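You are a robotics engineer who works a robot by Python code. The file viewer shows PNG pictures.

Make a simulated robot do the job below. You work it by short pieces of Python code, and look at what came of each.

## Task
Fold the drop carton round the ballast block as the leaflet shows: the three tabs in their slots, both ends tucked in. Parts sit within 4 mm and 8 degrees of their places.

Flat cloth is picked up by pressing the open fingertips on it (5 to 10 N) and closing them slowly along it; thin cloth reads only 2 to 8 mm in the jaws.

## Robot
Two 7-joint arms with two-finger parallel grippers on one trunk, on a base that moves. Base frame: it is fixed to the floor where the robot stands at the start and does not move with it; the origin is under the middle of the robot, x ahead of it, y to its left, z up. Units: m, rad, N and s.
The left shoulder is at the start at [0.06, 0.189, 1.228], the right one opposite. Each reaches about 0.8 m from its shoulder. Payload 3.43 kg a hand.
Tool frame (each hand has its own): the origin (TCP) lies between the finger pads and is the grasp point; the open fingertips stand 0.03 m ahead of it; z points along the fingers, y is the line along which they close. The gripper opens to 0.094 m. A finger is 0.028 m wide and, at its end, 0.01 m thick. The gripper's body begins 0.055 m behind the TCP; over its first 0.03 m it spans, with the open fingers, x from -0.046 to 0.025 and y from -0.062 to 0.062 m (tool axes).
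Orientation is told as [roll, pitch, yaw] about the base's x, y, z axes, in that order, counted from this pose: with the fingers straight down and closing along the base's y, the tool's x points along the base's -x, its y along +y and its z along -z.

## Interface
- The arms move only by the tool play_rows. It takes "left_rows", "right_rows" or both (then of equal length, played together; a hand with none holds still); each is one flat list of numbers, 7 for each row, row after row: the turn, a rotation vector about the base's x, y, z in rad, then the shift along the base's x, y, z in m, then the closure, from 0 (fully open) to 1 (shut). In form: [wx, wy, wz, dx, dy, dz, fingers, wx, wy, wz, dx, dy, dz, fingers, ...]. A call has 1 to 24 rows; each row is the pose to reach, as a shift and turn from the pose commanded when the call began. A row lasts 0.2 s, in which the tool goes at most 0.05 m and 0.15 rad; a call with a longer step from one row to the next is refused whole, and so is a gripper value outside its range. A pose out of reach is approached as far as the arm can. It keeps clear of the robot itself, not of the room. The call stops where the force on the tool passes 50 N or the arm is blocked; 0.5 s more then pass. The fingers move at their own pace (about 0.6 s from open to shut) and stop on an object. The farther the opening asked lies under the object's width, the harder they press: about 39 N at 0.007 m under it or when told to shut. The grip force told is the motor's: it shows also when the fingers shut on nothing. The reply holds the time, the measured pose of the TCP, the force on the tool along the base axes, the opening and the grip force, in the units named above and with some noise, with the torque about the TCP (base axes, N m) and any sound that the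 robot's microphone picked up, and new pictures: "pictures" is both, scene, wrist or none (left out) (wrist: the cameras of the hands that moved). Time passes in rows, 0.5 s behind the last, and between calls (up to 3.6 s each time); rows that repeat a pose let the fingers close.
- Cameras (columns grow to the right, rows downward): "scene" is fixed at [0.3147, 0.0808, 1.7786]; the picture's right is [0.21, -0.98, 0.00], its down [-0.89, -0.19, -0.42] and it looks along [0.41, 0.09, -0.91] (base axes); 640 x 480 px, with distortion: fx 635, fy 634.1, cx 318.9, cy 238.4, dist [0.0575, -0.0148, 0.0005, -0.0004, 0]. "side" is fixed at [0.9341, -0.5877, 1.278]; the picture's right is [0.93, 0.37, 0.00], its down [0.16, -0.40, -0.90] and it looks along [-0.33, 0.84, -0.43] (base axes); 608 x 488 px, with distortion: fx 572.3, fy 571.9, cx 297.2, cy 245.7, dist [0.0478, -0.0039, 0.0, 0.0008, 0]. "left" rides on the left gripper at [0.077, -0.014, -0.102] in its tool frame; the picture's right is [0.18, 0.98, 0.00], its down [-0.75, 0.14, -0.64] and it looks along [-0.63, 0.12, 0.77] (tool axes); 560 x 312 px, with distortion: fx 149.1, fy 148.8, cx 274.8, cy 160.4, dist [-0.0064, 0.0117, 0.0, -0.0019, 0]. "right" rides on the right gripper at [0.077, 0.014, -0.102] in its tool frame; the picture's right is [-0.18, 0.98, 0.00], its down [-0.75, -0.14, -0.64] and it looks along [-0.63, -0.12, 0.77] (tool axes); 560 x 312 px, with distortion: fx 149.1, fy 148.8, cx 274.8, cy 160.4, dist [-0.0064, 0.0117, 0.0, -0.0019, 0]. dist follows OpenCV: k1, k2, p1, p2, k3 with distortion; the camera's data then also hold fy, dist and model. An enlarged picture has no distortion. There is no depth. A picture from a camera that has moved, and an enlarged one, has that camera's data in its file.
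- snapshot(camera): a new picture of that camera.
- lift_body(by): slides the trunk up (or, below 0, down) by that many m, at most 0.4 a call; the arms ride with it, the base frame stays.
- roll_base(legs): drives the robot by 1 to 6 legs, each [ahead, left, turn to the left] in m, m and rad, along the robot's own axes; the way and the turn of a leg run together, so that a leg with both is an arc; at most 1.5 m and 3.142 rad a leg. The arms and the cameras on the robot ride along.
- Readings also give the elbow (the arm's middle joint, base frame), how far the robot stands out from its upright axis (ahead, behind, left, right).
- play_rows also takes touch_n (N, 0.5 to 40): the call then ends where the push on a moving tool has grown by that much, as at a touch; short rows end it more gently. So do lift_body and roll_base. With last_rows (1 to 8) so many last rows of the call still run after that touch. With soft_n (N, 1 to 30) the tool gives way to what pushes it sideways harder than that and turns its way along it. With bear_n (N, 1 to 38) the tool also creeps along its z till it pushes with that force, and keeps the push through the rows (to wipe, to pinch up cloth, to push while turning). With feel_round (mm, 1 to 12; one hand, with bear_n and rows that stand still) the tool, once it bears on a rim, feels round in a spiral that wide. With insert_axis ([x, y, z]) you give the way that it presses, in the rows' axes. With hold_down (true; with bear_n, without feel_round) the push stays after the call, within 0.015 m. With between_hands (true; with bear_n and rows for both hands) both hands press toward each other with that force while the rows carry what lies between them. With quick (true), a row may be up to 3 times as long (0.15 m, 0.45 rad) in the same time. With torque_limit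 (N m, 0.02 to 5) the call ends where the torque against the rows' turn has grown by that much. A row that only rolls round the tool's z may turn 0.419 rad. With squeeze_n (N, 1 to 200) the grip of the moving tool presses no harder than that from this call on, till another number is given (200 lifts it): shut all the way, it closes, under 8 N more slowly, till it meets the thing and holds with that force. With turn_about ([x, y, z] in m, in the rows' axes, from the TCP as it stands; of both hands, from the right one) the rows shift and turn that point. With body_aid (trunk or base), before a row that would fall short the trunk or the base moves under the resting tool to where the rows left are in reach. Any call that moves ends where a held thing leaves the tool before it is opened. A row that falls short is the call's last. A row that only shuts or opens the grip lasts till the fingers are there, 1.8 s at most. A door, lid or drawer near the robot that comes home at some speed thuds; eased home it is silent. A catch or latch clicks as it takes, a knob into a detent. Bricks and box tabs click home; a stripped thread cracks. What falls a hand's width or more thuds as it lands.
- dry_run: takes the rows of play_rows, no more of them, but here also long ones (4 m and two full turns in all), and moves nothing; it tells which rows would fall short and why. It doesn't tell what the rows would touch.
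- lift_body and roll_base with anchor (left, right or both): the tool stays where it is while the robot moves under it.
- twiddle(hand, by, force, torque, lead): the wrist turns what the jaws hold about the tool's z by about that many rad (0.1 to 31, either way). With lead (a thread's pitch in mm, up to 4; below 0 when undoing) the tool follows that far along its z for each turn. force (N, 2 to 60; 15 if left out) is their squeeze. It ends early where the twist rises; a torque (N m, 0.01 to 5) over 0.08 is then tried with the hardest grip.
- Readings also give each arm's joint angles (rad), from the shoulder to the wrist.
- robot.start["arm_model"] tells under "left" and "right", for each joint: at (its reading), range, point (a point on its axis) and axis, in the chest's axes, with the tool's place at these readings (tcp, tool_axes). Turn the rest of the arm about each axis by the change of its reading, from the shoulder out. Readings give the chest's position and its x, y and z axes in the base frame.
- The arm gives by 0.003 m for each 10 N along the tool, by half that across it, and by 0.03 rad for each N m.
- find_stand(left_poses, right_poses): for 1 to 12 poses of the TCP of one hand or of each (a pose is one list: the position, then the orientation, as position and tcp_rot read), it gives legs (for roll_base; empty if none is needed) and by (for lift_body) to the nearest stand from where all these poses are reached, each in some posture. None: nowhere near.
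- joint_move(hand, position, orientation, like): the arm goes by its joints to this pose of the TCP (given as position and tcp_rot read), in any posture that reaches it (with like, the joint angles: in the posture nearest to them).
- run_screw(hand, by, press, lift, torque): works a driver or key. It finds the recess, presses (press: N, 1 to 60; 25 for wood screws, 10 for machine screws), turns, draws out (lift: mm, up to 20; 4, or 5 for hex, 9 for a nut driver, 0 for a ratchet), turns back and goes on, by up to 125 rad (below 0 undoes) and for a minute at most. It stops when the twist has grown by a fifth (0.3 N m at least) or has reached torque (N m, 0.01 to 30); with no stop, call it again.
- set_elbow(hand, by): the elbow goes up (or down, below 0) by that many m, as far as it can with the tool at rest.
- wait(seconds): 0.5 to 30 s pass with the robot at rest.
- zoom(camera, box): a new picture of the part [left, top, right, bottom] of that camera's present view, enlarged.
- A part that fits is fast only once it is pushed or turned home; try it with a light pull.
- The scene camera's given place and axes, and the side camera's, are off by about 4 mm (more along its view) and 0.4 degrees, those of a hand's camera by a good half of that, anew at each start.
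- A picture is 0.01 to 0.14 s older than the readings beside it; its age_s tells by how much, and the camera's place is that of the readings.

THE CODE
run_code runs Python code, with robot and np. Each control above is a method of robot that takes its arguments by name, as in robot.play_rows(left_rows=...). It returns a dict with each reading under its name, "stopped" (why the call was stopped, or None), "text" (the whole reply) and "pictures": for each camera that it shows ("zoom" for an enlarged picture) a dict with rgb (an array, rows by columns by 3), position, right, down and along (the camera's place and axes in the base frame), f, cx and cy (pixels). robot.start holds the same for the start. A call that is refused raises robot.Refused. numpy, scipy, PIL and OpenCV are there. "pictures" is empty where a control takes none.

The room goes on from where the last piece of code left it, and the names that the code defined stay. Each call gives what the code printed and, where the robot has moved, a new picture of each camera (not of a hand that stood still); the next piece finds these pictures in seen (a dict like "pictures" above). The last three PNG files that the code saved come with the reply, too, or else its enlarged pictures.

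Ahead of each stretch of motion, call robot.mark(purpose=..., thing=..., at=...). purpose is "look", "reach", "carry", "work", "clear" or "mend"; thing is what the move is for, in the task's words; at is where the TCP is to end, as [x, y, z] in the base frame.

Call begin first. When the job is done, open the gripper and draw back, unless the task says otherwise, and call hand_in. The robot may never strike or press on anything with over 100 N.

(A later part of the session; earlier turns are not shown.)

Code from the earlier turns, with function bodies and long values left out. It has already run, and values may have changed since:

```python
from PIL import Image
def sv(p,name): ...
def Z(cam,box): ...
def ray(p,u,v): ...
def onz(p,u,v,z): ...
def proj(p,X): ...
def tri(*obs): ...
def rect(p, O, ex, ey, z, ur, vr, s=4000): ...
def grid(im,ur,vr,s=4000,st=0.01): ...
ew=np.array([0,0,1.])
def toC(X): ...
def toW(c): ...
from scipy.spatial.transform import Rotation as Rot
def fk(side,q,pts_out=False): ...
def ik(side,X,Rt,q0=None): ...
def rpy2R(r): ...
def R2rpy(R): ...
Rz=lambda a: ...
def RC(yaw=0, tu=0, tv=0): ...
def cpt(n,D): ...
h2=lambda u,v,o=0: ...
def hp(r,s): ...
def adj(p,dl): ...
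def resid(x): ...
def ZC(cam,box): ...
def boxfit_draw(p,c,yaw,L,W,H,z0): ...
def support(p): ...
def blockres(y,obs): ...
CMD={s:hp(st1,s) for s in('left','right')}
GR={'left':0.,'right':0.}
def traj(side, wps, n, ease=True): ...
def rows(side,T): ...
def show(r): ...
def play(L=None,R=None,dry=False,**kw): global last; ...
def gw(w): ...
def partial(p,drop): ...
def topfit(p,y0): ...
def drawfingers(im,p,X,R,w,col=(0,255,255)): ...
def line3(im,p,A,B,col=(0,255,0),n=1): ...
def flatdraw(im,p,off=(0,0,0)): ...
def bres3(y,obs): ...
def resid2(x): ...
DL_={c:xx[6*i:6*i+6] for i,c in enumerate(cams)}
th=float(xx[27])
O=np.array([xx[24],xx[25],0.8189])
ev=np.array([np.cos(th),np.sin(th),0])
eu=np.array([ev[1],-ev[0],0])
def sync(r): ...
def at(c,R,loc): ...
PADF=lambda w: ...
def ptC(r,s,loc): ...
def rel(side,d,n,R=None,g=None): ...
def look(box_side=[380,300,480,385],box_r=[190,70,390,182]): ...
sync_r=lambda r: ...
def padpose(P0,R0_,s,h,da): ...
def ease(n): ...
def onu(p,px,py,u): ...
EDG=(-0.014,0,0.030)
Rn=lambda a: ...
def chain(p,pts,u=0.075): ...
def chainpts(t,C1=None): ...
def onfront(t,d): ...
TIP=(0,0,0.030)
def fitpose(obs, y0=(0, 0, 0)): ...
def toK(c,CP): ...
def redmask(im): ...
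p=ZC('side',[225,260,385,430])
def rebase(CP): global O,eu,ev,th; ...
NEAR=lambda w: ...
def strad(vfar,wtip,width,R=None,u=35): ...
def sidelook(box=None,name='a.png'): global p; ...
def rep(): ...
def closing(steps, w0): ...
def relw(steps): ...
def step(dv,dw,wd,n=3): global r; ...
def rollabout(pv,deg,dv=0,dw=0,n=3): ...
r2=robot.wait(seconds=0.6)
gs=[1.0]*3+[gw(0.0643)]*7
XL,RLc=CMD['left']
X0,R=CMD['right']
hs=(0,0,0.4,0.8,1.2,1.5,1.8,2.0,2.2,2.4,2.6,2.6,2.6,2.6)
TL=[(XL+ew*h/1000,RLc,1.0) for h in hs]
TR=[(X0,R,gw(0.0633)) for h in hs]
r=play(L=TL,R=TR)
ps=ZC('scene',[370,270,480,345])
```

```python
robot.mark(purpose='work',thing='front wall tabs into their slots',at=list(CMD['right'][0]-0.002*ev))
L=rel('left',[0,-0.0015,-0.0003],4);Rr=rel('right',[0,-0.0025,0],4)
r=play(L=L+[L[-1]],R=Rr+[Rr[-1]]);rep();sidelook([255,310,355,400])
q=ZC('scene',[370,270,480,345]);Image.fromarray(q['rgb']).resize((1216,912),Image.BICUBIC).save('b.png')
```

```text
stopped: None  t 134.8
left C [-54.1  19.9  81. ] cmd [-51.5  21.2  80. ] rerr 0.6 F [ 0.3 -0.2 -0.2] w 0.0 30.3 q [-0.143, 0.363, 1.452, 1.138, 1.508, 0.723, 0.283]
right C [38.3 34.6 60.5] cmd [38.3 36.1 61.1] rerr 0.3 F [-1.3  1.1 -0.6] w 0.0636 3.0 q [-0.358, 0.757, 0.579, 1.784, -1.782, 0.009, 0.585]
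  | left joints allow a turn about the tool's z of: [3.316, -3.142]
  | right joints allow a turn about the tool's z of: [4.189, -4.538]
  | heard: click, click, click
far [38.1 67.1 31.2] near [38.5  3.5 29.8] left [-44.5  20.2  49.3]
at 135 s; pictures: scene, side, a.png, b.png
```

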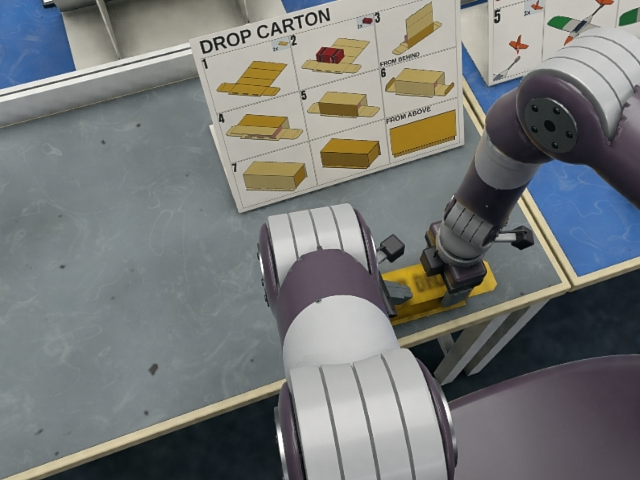

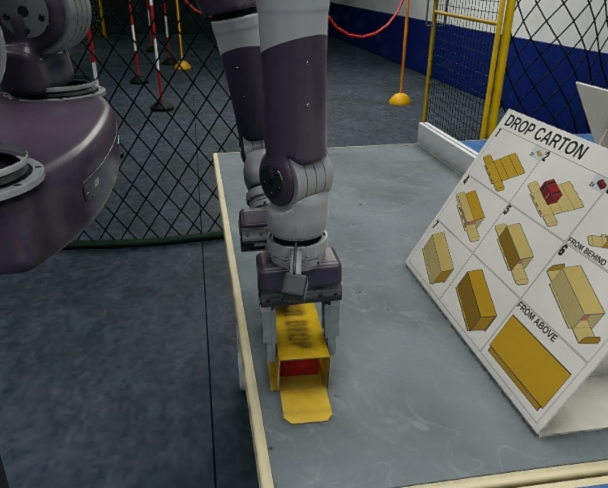

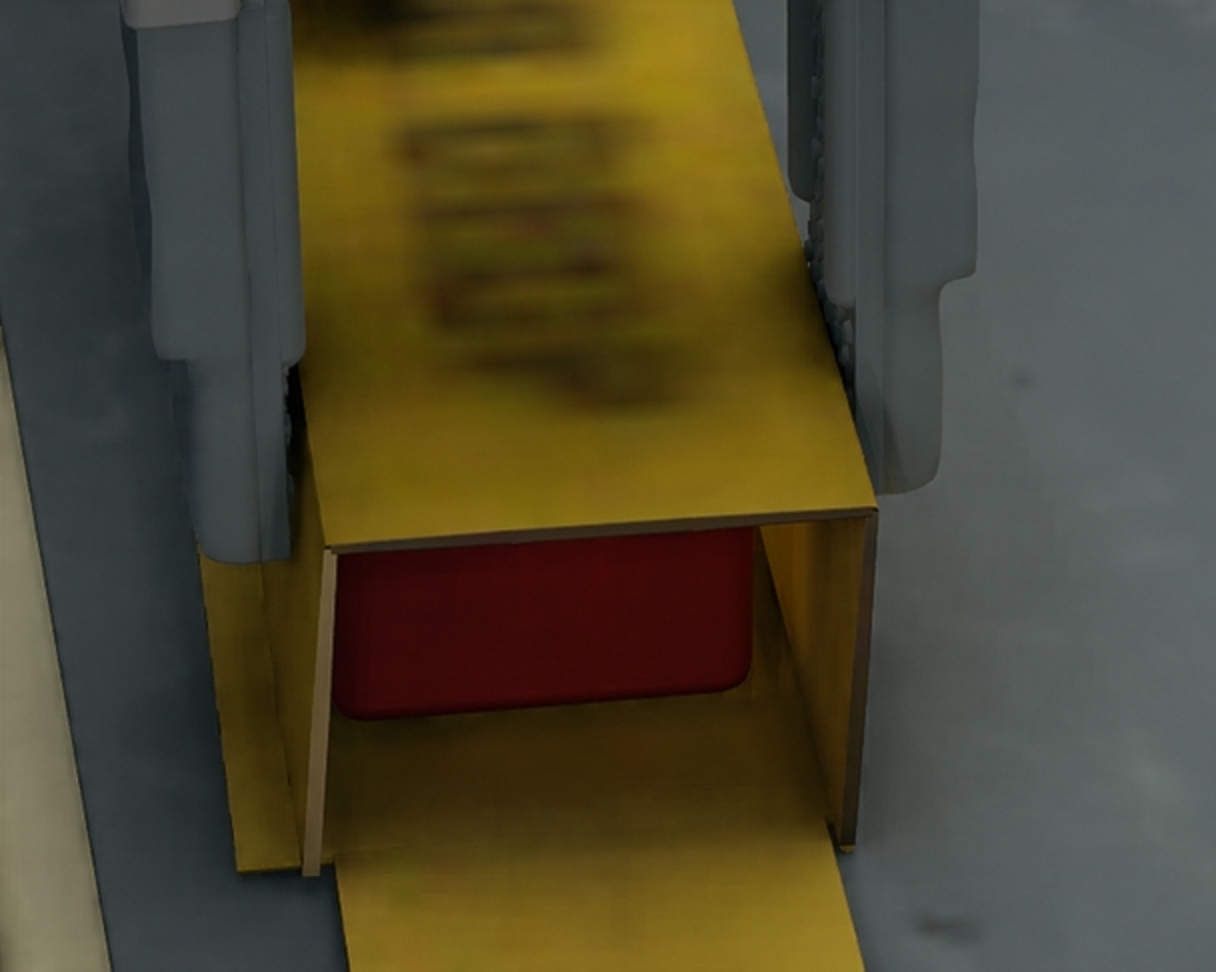

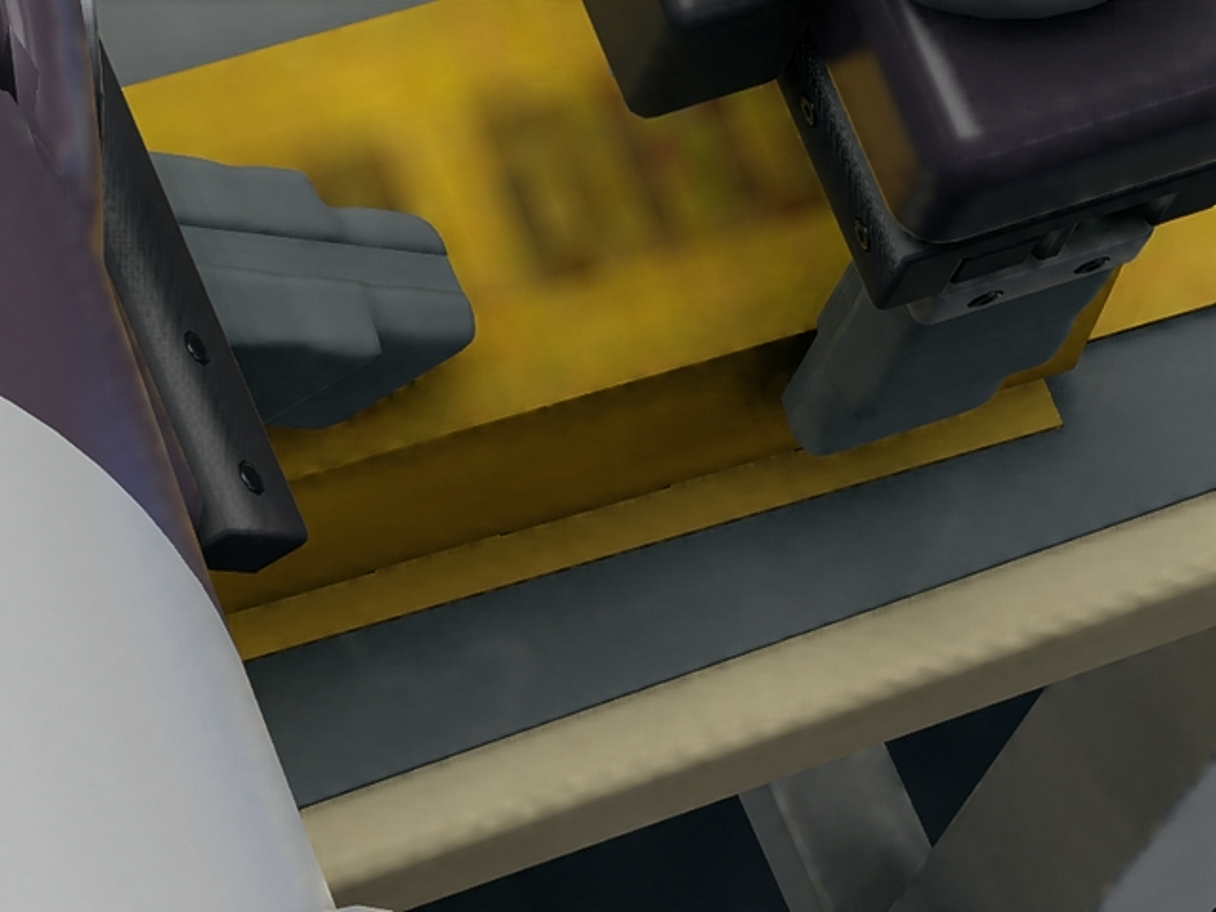

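```python
print(TIP,EDG,O,th,eu,ev,ew)
chain(p,[h2(848,849),h2(871,513),h2(331,551),h2(311,875)])
print([toC(onz(p,*h2(*x),toW([0,0,0.0018])[2])).round(4)*1000 for x in [(237,870),(335,862),(828,825)]])
p=sidelook([240,330,370,434])
q=ZC('scene',[230,60,470,240]);Image.fromarray(q['rgb']).resize((1280,960),Image.BICUBIC).save('b.png')
```

```text
(0, 0, 0.03) (-0.014, 0, 0.03) [ 0.6681727  -0.01865192  0.8189    ] 0.5163474654155757 [ 0.49370709 -0.86962826  0.        ] [0.86962826 0.49370709 0.        ] [0. 0. 1.]
[[64.0, 0.4], [65.6, 46.9], [5.5, 48.0], [2.6, 3.8]] len [46.6 60.1 44.4] abs [ 88.1 178.9 266.3] creases [88.1 90.8 87.4]
[array([70.6, -5.4,  1.8]), array([70.8,  5.7,  1.8]), array([72.3, 62.2,  1.8])]
at 135 s; pictures: a.png, b.png
```

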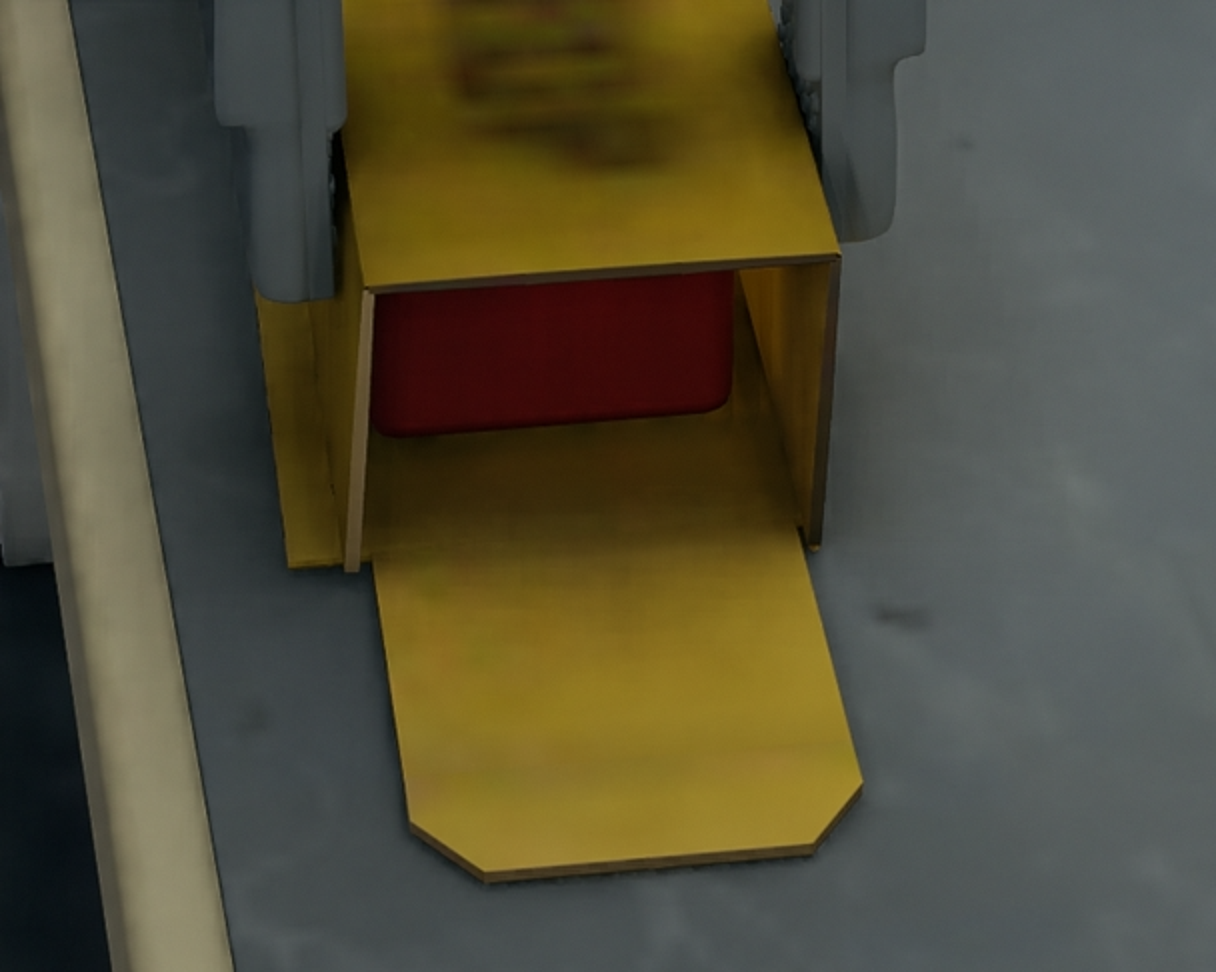

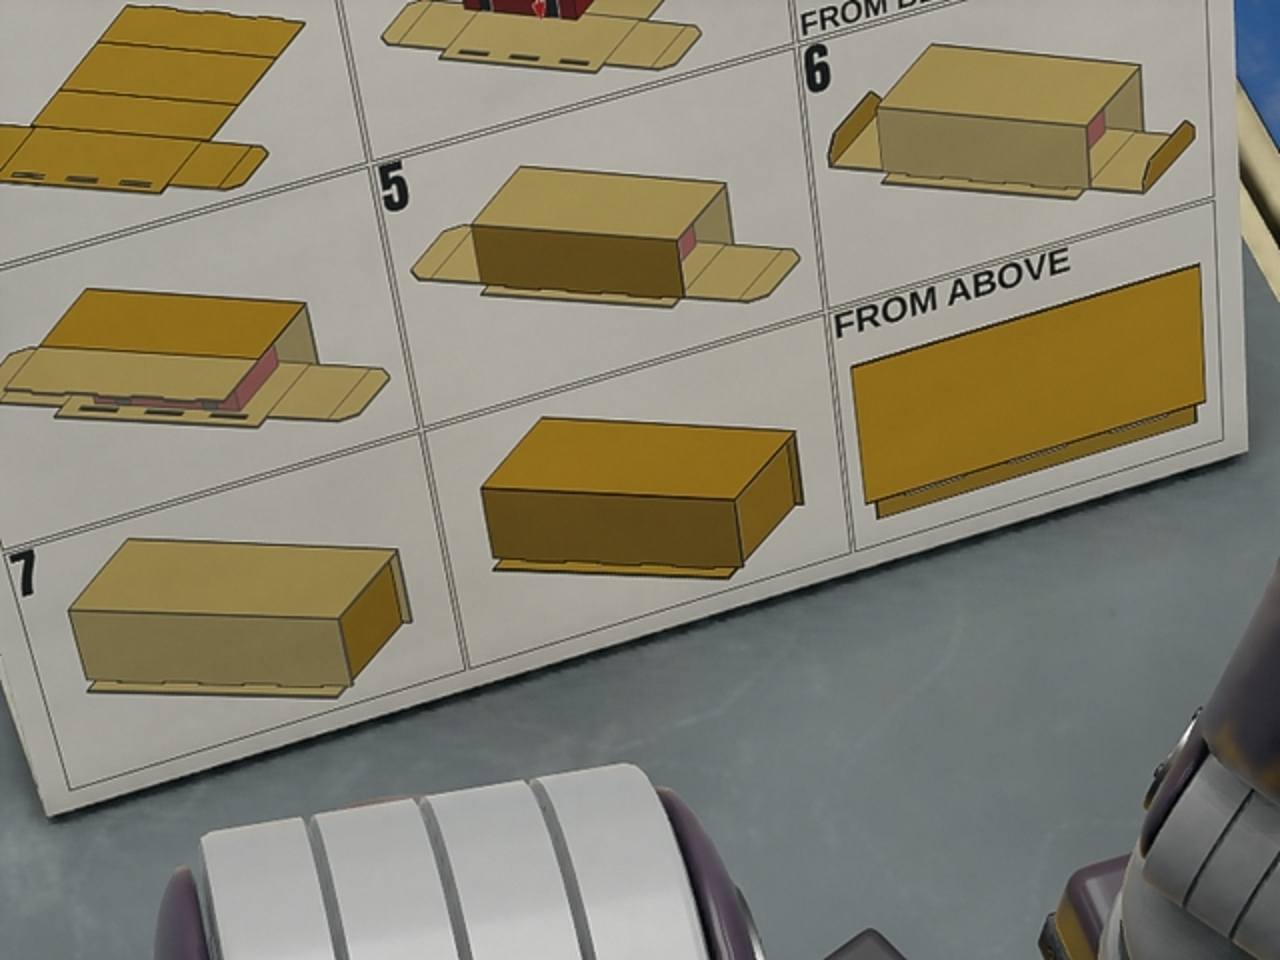

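```python
ps=p
obs=[(ps,(70.7,0,1.8),h2(288,566)),(ps,(121.5,10.9,1.8),h2(411,823)),(ps,(131.5,19,1.8),h2(485,873)),(ps,(131.5,59.3,1.8),h2(812,845)),(ps,(121.5,67.3,1.8),h2(862,782))]
CP=fitpose(obs,(0,-5,0))
print('block',onu(ps,*h2(373,400),0.0505),onu(ps,*h2(733,380),0.0505),onu(ps,*h2(560,424),0.0505))
print(DL_.keys())
pl=ZC('left',[140,60,420,216]) if 'left' in DL_ else Z('left',[140,60,420,216])
Image.fromarray(pl['rgb']).resize((1120,624),Image.BICUBIC).save('a.png')
pr=Z('right',[140,100,420,256])
Image.fromarray(pr['rgb']).resize((1120,624),Image.BICUBIC).save('b.png')
q=ZC('scene',[360,240,510,352]);Image.fromarray(q['rgb']).resize((q['rgb'].shape[1]*2,q['rgb'].shape[0]*2),Image.BICUBIC).save('c.png')
print(q['rgb'].shape,pl['rgb'].shape)
```

```text
pose [-0.99 -4.72 -0.64] res [-0.8 -2.  -0.3  0.4  0.3  1.   0.5 -0.1  0.2  0.4]
block [50.5         8.20787911 11.80304612] [50.5        57.1324468   9.81396016] [50.5        33.50995399  5.03408934]
dict_keys(['scene', 'side', 'left', 'right'])
(480, 640, 3) (312, 560, 3)
at 135 s; pictures: a.png, b.png, c.png
```

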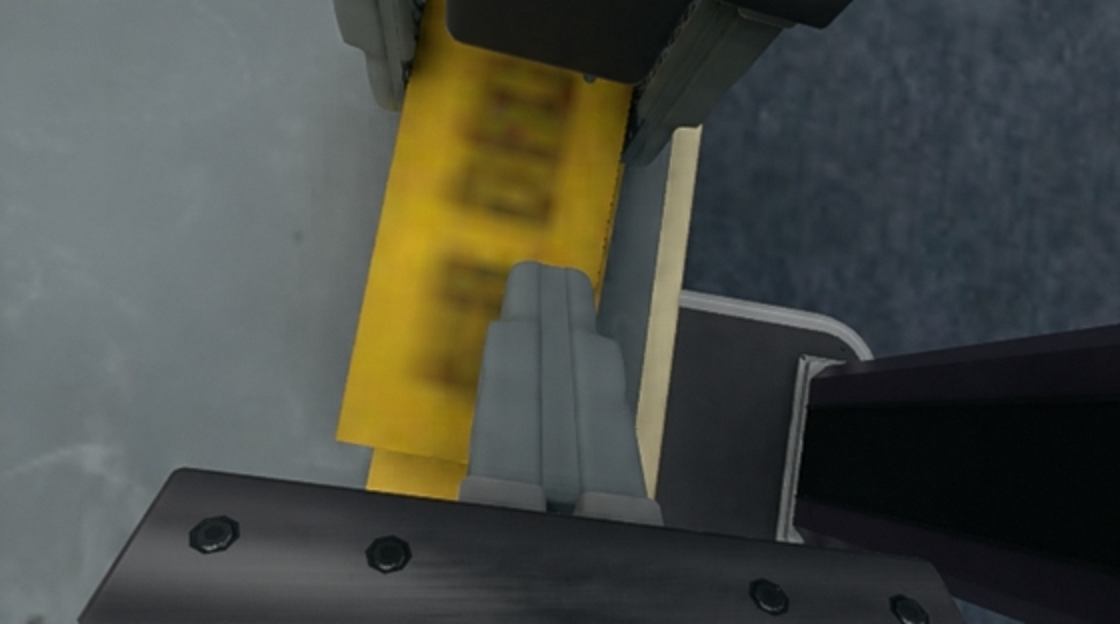

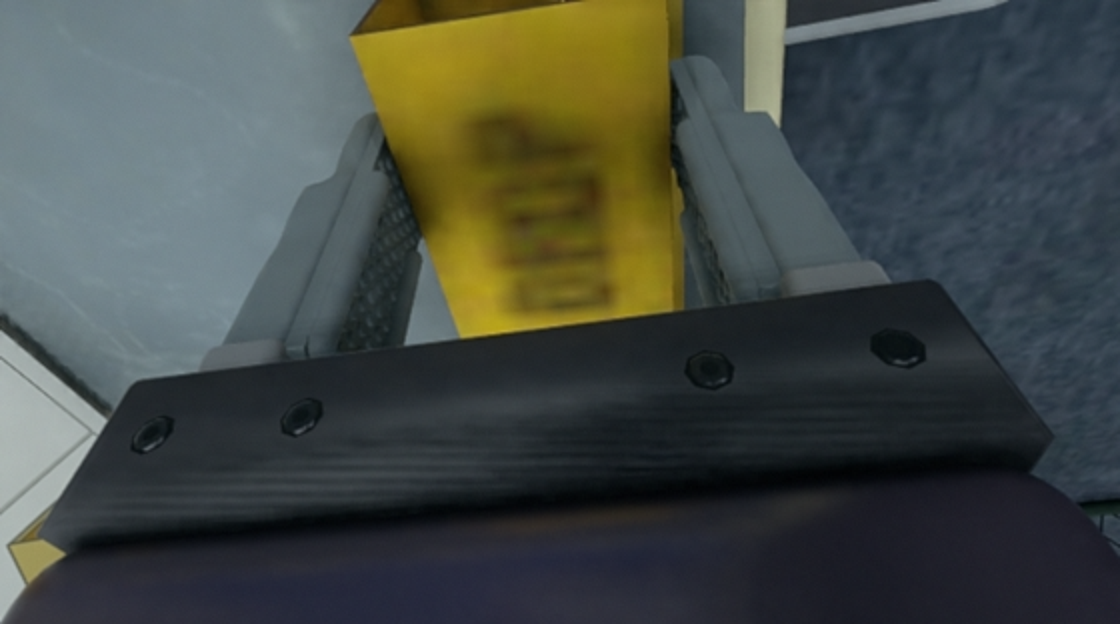

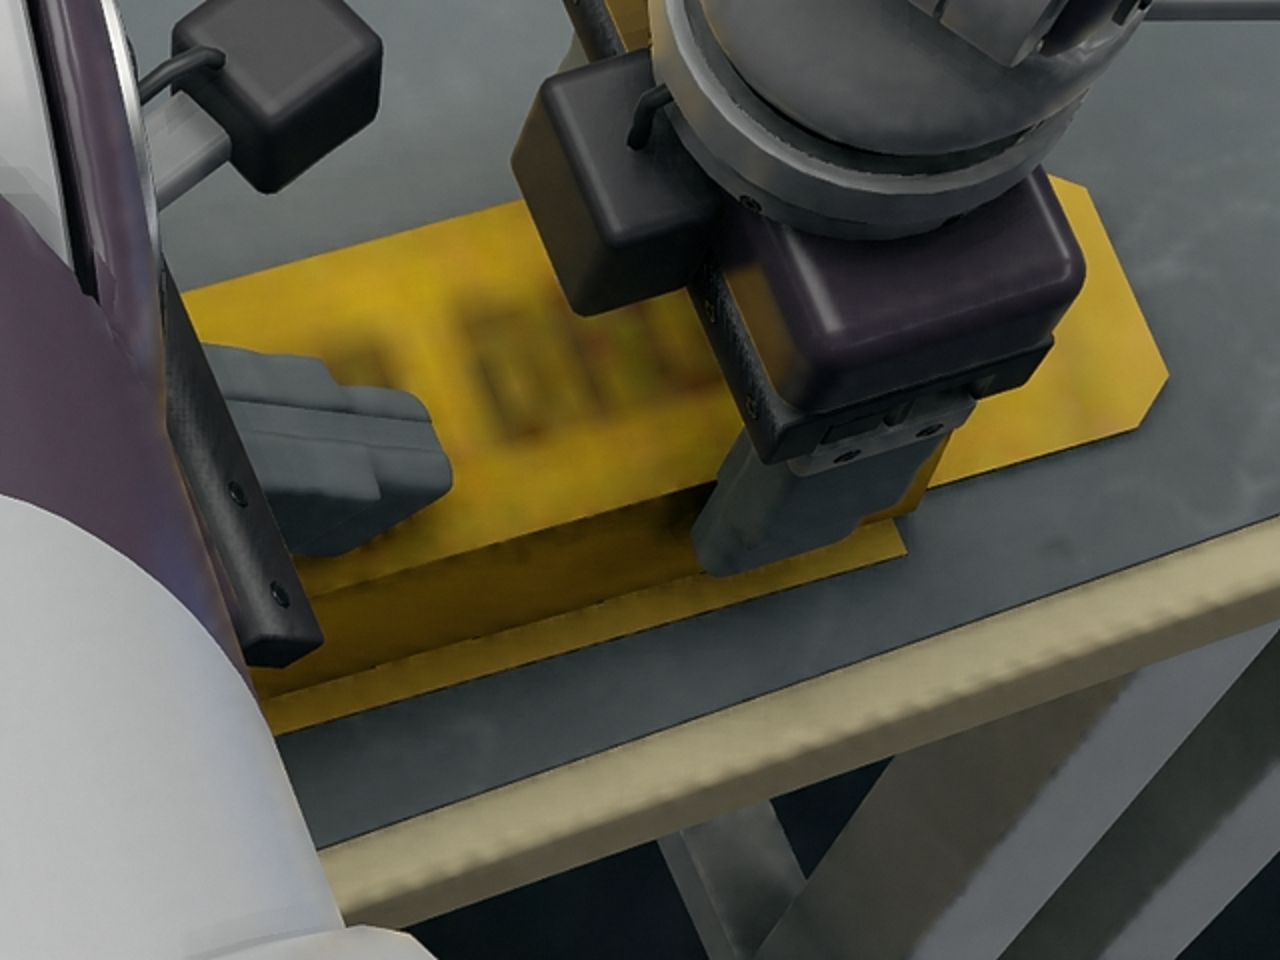

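```python
obs2=obs+[(q,(70.7,0,1.8),h2(906,553)),(q,(121.5,10.9,1.8),h2(1138,427)),(q,(131.5,19,1.8),h2(1168,377)),(q,(131.5,59.3,1.8),h2(1086,189))]
CP=fitpose(obs2,(0,-5,0))
z=toW([0,0,0.0018])[2]
for x in [(906,553),(276,735),(1138,427),(1168,377),(1086,189),(928,491)]: print((toC(onz(q,*h2(*x),z))*1000).round(1))
rebase(CP)
print(O,np.degrees(th))
rep()
Rv=RC(0,3.5)
print((np.array([eu,ev,ew])@Rv).round(2))
```

```text
pose [-1.03 -4.19 -0.84] res [ 0.3 -2.2  0.2  0.3  0.6  1.   0.9  0.4  0.8  0.8  1.1  1.6 -0.6  1.9
  0.3  0.5 -0.8  0.6]
[69.5 -4.5  1.8]
[-54.7  -2.5   1.8]
[121.1   5.5   1.8]
[130.7  13.1   1.8]
[131.7  53.3   1.8]
[78.3  5.6  1.8]
[ 0.66402119 -0.01982046  0.8189    ] 28.73993627083116
far [38.1 71.9 31.2] near [39.4  8.3 29.8] left [-43.8  23.8  49.3]
[[ 0.   -1.   -0.06]
 [-1.    0.    0.  ]
 [-0.    0.06 -1.  ]]
at 135 s; pictures: none, as the robot has not moved
```

```python
L=rel('left',[0.0003,0,-0.0038],4)
robot.mark(purpose='work',thing='press the tabs home and hold the carton',at=list(L[-1][0]))
r=play(L=L+[L[-1]]);rep();sidelook([255,310,355,400])
```

```text
stopped: None  t 135.9
left C [-51.9  24.2  81.2] cmd [-50.6  24.7  76.2] rerr 0.5 F [ 0.8 -2.1 12.8] w 0.0 30.4 q [-0.138, 0.377, 1.449, 1.127, 1.504, 0.731, 0.281]
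right C [38.7 39.3 60.5] cmd [38.8 40.9 61.1] rerr 0.2 F [-1.1  2.9 -0.1] w 0.0636 2.6 q [-0.356, 0.768, 0.565, 1.789, -1.782, 0.009, 0.583]
  | left joints allow a turn about the tool's z of: [3.316, -3.142]
far [38.1 71.8 31.2] near [39.3  8.2 29.8] left [-42.1  24.6  49.6]
at 136 s; pictures: scene, side, a.png
```

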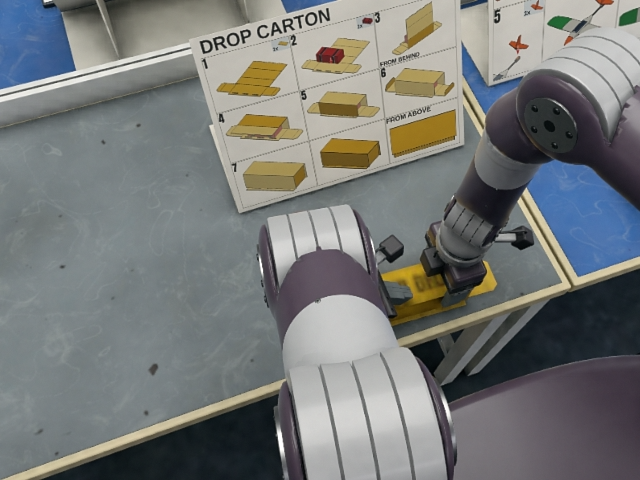

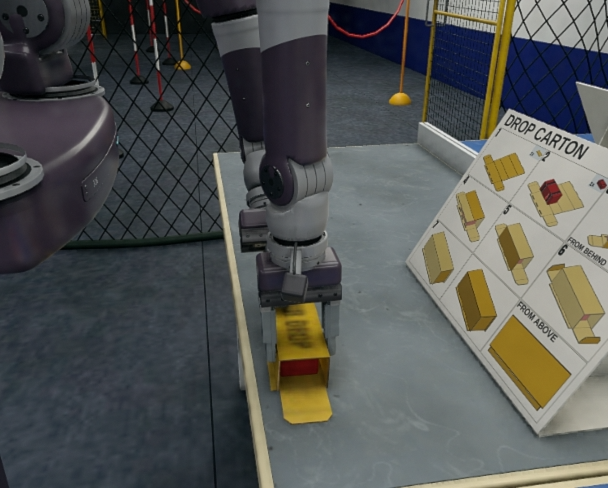

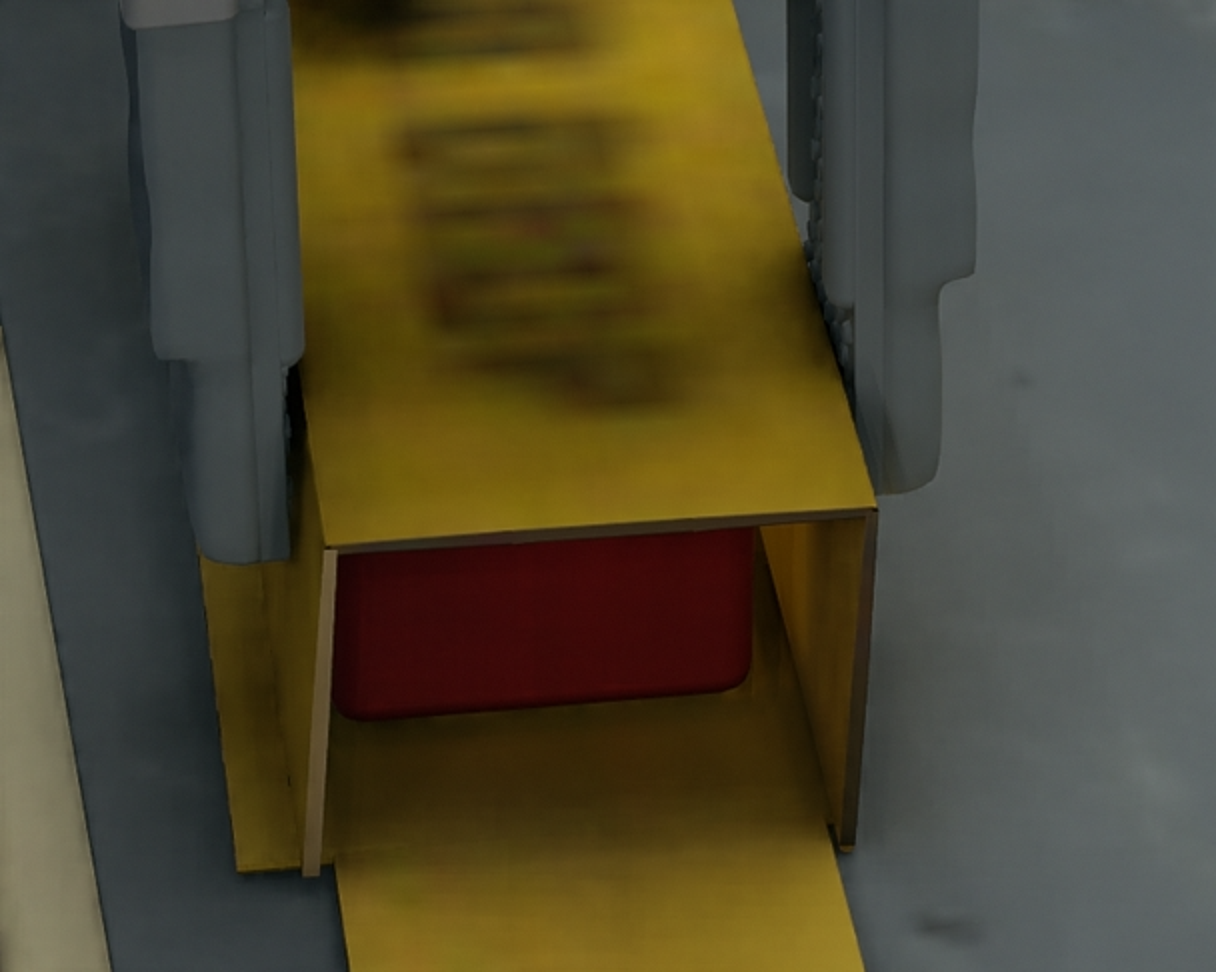

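```python
W0=0.030
X0,R0r=CMD['right']
X1=toW(np.array([75,40.5,72])/1000)
X2=toW(np.array([118,39.5,68])/1000)
X3=at(np.array([135.5,39.1,4.5])/1000,Rv,PADF(W0))
g0=GR['right']
Ta=[(X0,R0r,gw(0.074))]
GR['right']=gw(0.074)
T=traj('right',[(X1,R0r,gw(0.074)),(X2,RC(55,1),gw(0.060)),(X3+0.012*ew,RC(8,3),gw(W0)),(X3,Rv,gw(W0))],21)
GR['right']=g0
T=Ta+T
for X,R,g in T:
    w=0.094*(1-g)
    print((toC(X+R@np.array(PADF(w)))*1000).round(0),(toC(X+R@np.array(NEAR(w)))*1000).round(0),round(w*1000),round(np.degrees(Rot.from_matrix(R@Rv.T).magnitude())))
try: play(R=T,dry=True)
except Exception as e: print(e)
```

```text
[38. 79. 32.] [39.  5. 30.] 74 91
[55. 78. 38.] [57.  4. 36.] 74 91
[73. 78. 43.] [74.  4. 41.] 74 91
[83. 77. 43.] [80.  5. 41.] 73 88
[94. 76. 42.] [86.  5. 41.] 71 84
[105.  74.  42.] [91.  7. 41.] 69 79
[114.  73.  41.] [95.  8. 41.] 67 74
[122.  70.  40.] [98. 10. 40.] 65 69
[129.  68.  39.] [100.  12.  39.] 63 63
[133.  65.  38.] [101.  14.  39.] 61 57
[136.  62.  37.] [100.  17.  38.] 58 52
[138.  59.  36.] [100.  20.  37.] 54 46
[139.  55.  34.] [100.  23.  35.] 50 40
[139.  52.  32.] [101.  26.  33.] 47 34
[139.  50.  29.] [101.  29.  31.] 43 29
[139.  47.  27.] [102.  31.  28.] 40 24
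[138.  45.  24.] [103.  33.  25.] 37 19
[137.  43.  21.] [104.  35.  22.] 34 14
[136.  42.  18.] [106.  36.  19.] 31 10
[136.  41.  14.] [106.  38.  16.] 30 6
[136.  40.   9.] [106.  38.  11.] 30 3
[136.  39.   4.] [106.  39.   6.] 30 0
every row is in reach
at 136 s; pictures: scene, side
```

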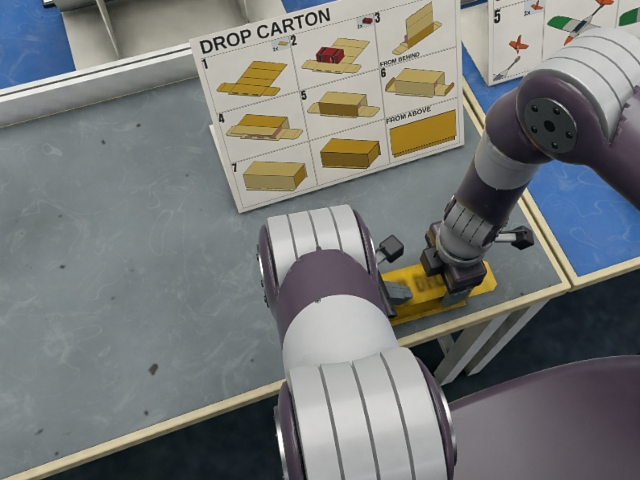

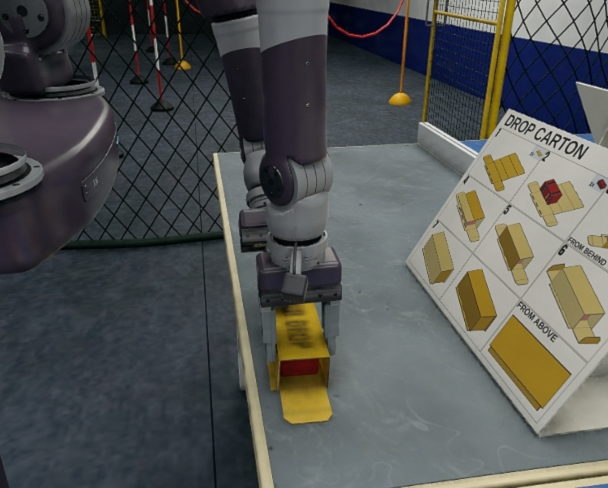

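```python
X1=toW(np.array([88,40,72])/1000)
Ta=[(X0,R0r,gw(0.078))]
GR['right']=gw(0.078)
T=traj('right',[(X1,R0r,gw(0.078)),(X2+0.003*eu,RC(55,1),gw(0.060)),(X3+0.012*ew,RC(8,3),gw(W0)),(X3,Rv,gw(W0))],21)
GR['right']=g0
T=Ta+T
robot.mark(purpose='reach',thing='right tuck flap',at=list(X3))
r=play(R=T,squeeze_n=200)
def rep2(s='right'):
    w=r[s+'_width'];X,R=hp(r,s);z=np.array([eu,ev,ew])@R[:,2]
    print(s,'y- pad',ptC(r,s,PADF(w)).round(1),'y+ pad',ptC(r,s,NEAR(w)).round(1),'lean u,v',np.degrees(np.arctan2(-z[0],-z[2])).round(1),np.degrees(np.arcsin(-z[1])).round(1),'yaw',np.degrees(np.arctan2(R[:,0]@eu,-R[:,0]@ev)).round(1))
def handlook(s='right',box=[200,85,340,163],name='b.png'):
    global ph
    ph=ZC(s,box);Image.fromarray(ph['rgb']).resize((1120,624),Image.BICUBIC).save(name);return ph
rep2();sidelook([240,330,370,434]);handlook('right',[170,70,380,187])
```

```text
stopped: None  t 141.2
left C [-51.9  24.6  81.2] cmd [-50.6  24.7  76.2] rerr 0.5 F [-0.2 -1.7 11.7] w 0.0 29.8 q [-0.138, 0.377, 1.447, 1.127, 1.503, 0.731, 0.283]
right C [121.2  37.3  34.9] cmd [122.4  39.1  35.4] rerr 0.2 F [-0.1 -1.7  0.7] w 0.0305 0.1 q [-0.049, 0.723, 0.789, 1.658, -1.035, -0.066, 1.119]
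  | right joints allow a turn about the tool's z of: [2.618, -5.934]
right y- pad [134.7  37.3   4.1] y+ pad [104.3  37.2   5.8] lean u,v 3.3 0.0 yaw 0.1
at 141 s; pictures: scene, right, side, a.png, b.png
```

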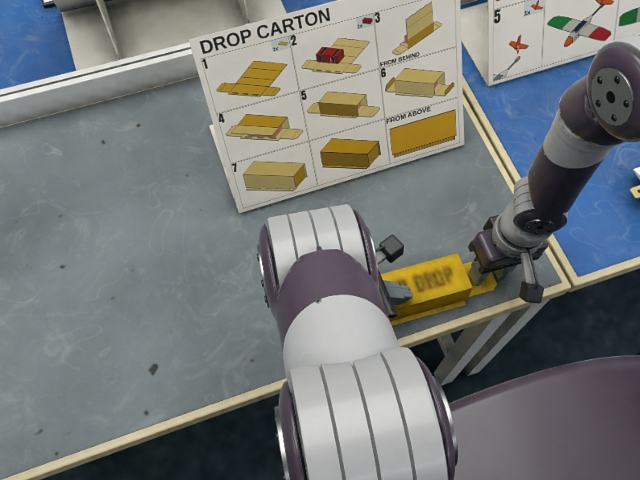

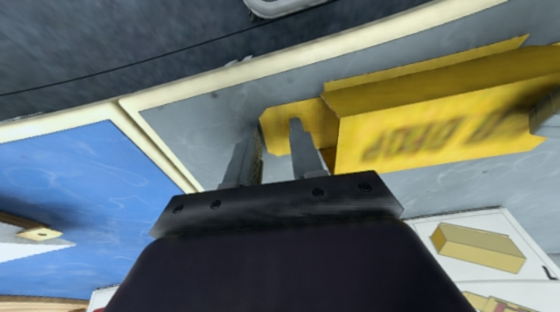

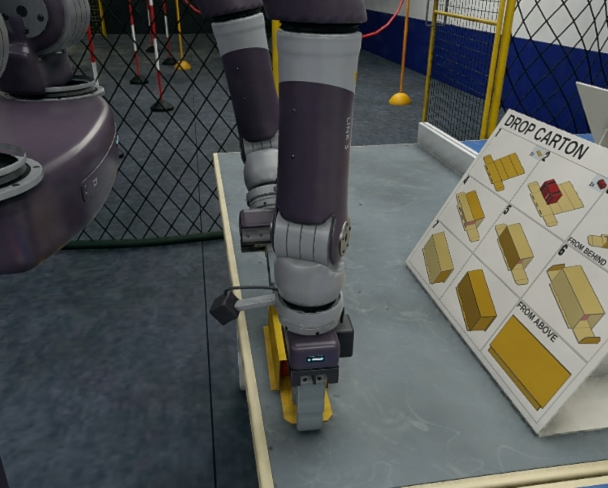

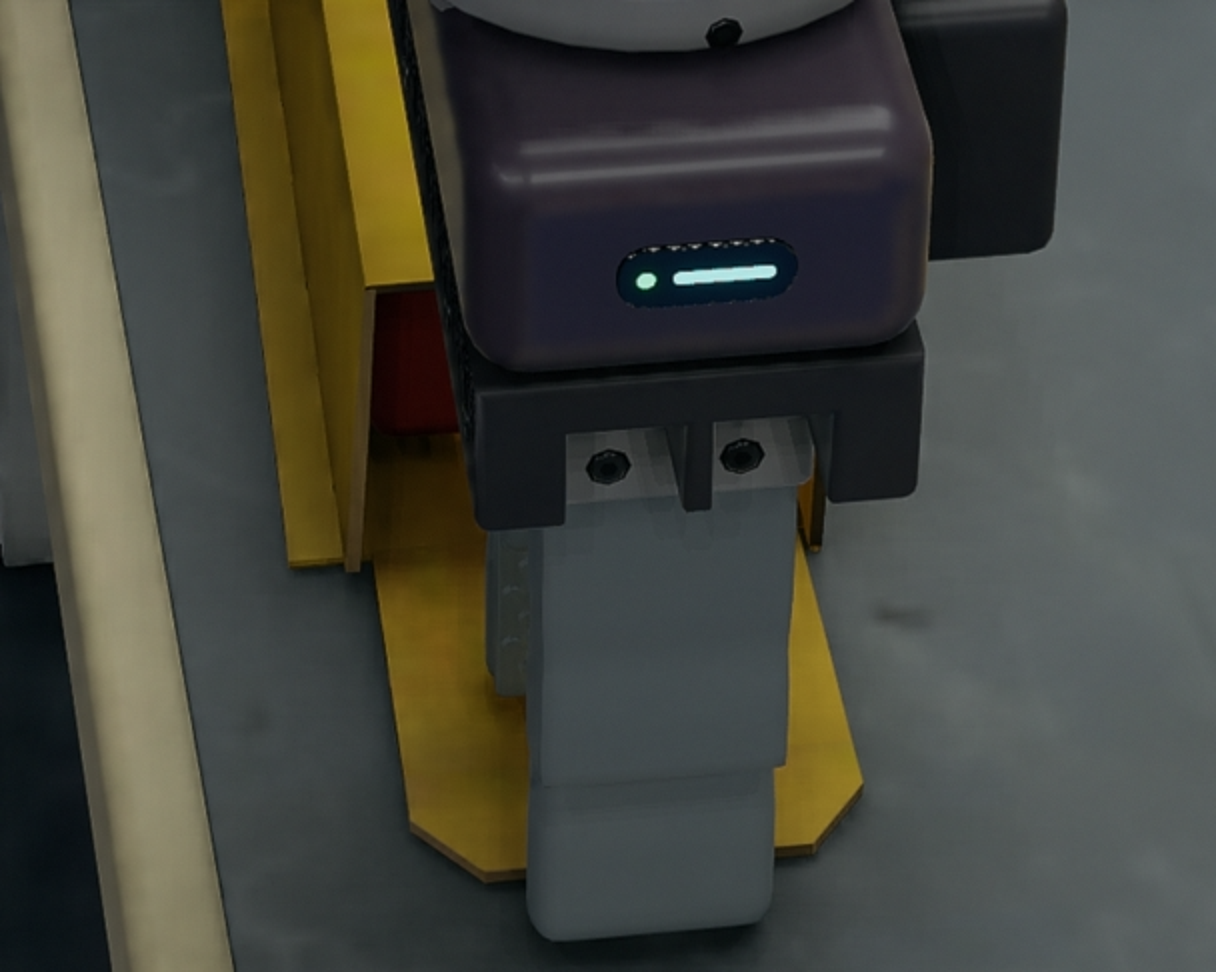

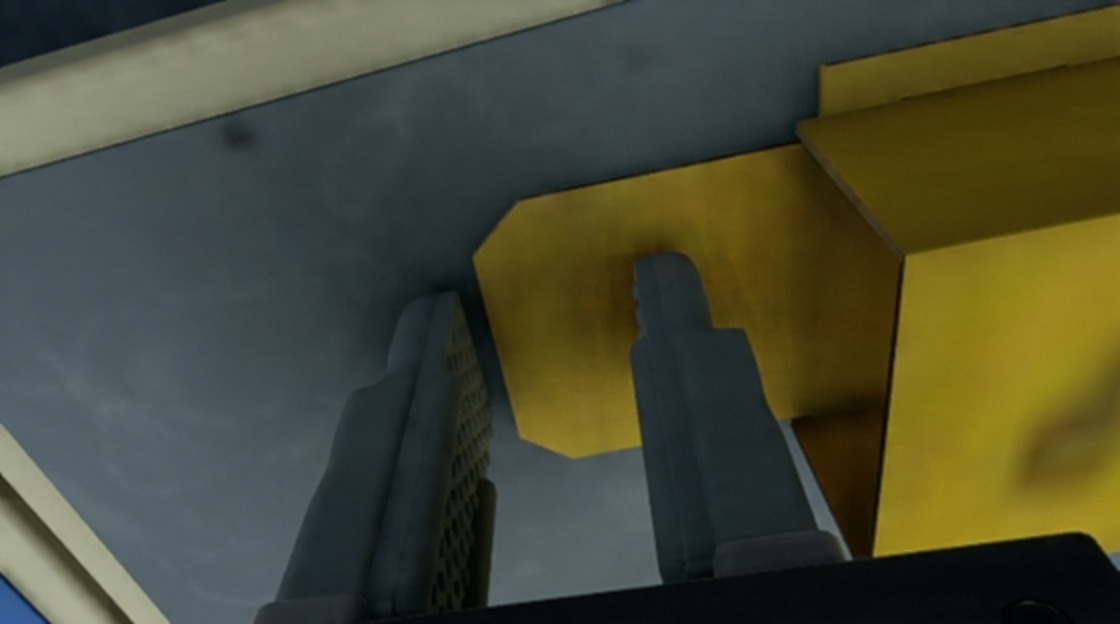

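```python
def onv(p,px,py,v):
    o,d=ray(p,px,py);t=(v-(o-O)@ev)/(d@ev);return toC(o+d*t)*1000
z=toW([0,0,0.0025])[2]
for x in [(473,257),(520,437),(518,201),(576,458),(821,66)]: print((toC(onz(ph,*h2(*x),z))*1000).round(1))
print('pad',onv(ph,*h2(456,291),0.0373-0.012).round(1),onv(ph,*h2(635,258),0.0373-0.012).round(1))
im=ph['rgb'].copy();drawfingers(im,ph,*hp(r,'right'),r['right_width']);Image.fromarray(im).resize((1120,624),Image.BICUBIC).save('b.png')
for a,b in [((473,257),(485,873)),((520,437),(812,845)),((518,201),(411,823))]:
    X,e=tri((ph,*h2(*a)),(p,*h2(*b)));print((toC(X)*1000).round(1),np.round(e,4))
```

```text
[132.2  18.2   2.5]
[132.6  58.6   2.5]
[122.2  10.2   2.5]
[122.1  66.8   2.5]
[71.4 -0.6  2.5]
pad [137.3  25.3  -0.6] [103.8  25.3   0.9]
[132.1  18.5   2.5] [0.0003 0.0003]
[132.5  58.7   2.7] [0.0002 0.0002]
[122.2  10.5   2.4] [0.0003 0.0003]
at 141 s; pictures: b.png
```

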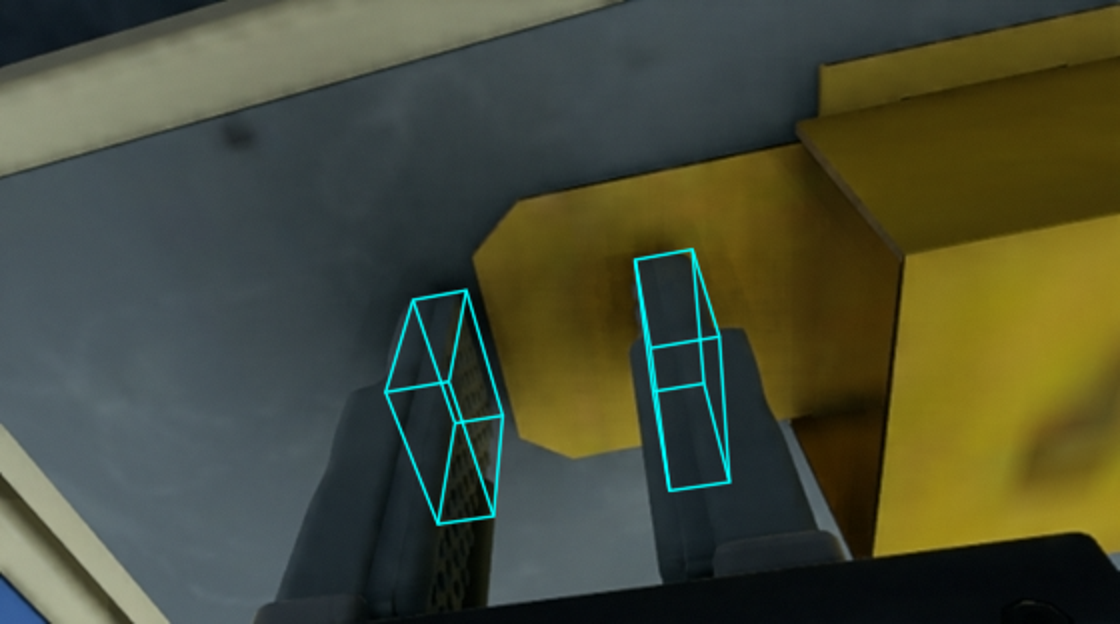

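```python
def relpath(side,steps,g=None):
    X0,R=CMD[side];return [(X0+(s[0]*eu+s[1]*ev+s[2]*ew)/1000,R,GR[side] if g is None else g) for s in steps]
T=relpath('right',[(0,0.4,-1.8),(-0.3,0.8,-3.3),(-1.6,0.8,-3.4),(-3.0,0.8,-3.4),(-3.0,0.8,-3.4),(-3.0,0.8,-3.4)])
robot.mark(purpose='reach',thing='right tuck flap',at=list(T[-1][0]))
r=play(R=T);rep2();sidelook([240,330,370,434]);handlook('right',[220,95,325,154])
```

```text
stopped: None  t 142.5
left C [-51.9  24.6  81.2] cmd [-50.6  24.7  76.2] rerr 0.4 F [-1.  -1.8 12.5] w 0.0 30.2 q [-0.138, 0.377, 1.447, 1.127, 1.503, 0.73, 0.283]
right C [118.9  38.6  31.7] cmd [119.4  39.9  32. ] rerr 0.4 F [2.  0.9 0.7] w 0.0308 1.1 q [-0.059, 0.733, 0.789, 1.648, -1.028, -0.063, 1.122]
  | left_mean force: [-1.39, -0.06, 11.58]
  | right_mean force: [0.26, -1.04, 1.66]
  | right joints allow a turn about the tool's z of: [2.443, -5.934]
right y- pad [132.6  38.6   0.9] y+ pad [101.9  38.5   2.6] lean u,v 3.1 0.1 yaw 0.1
at 143 s; pictures: scene, side, a.png, b.png
```

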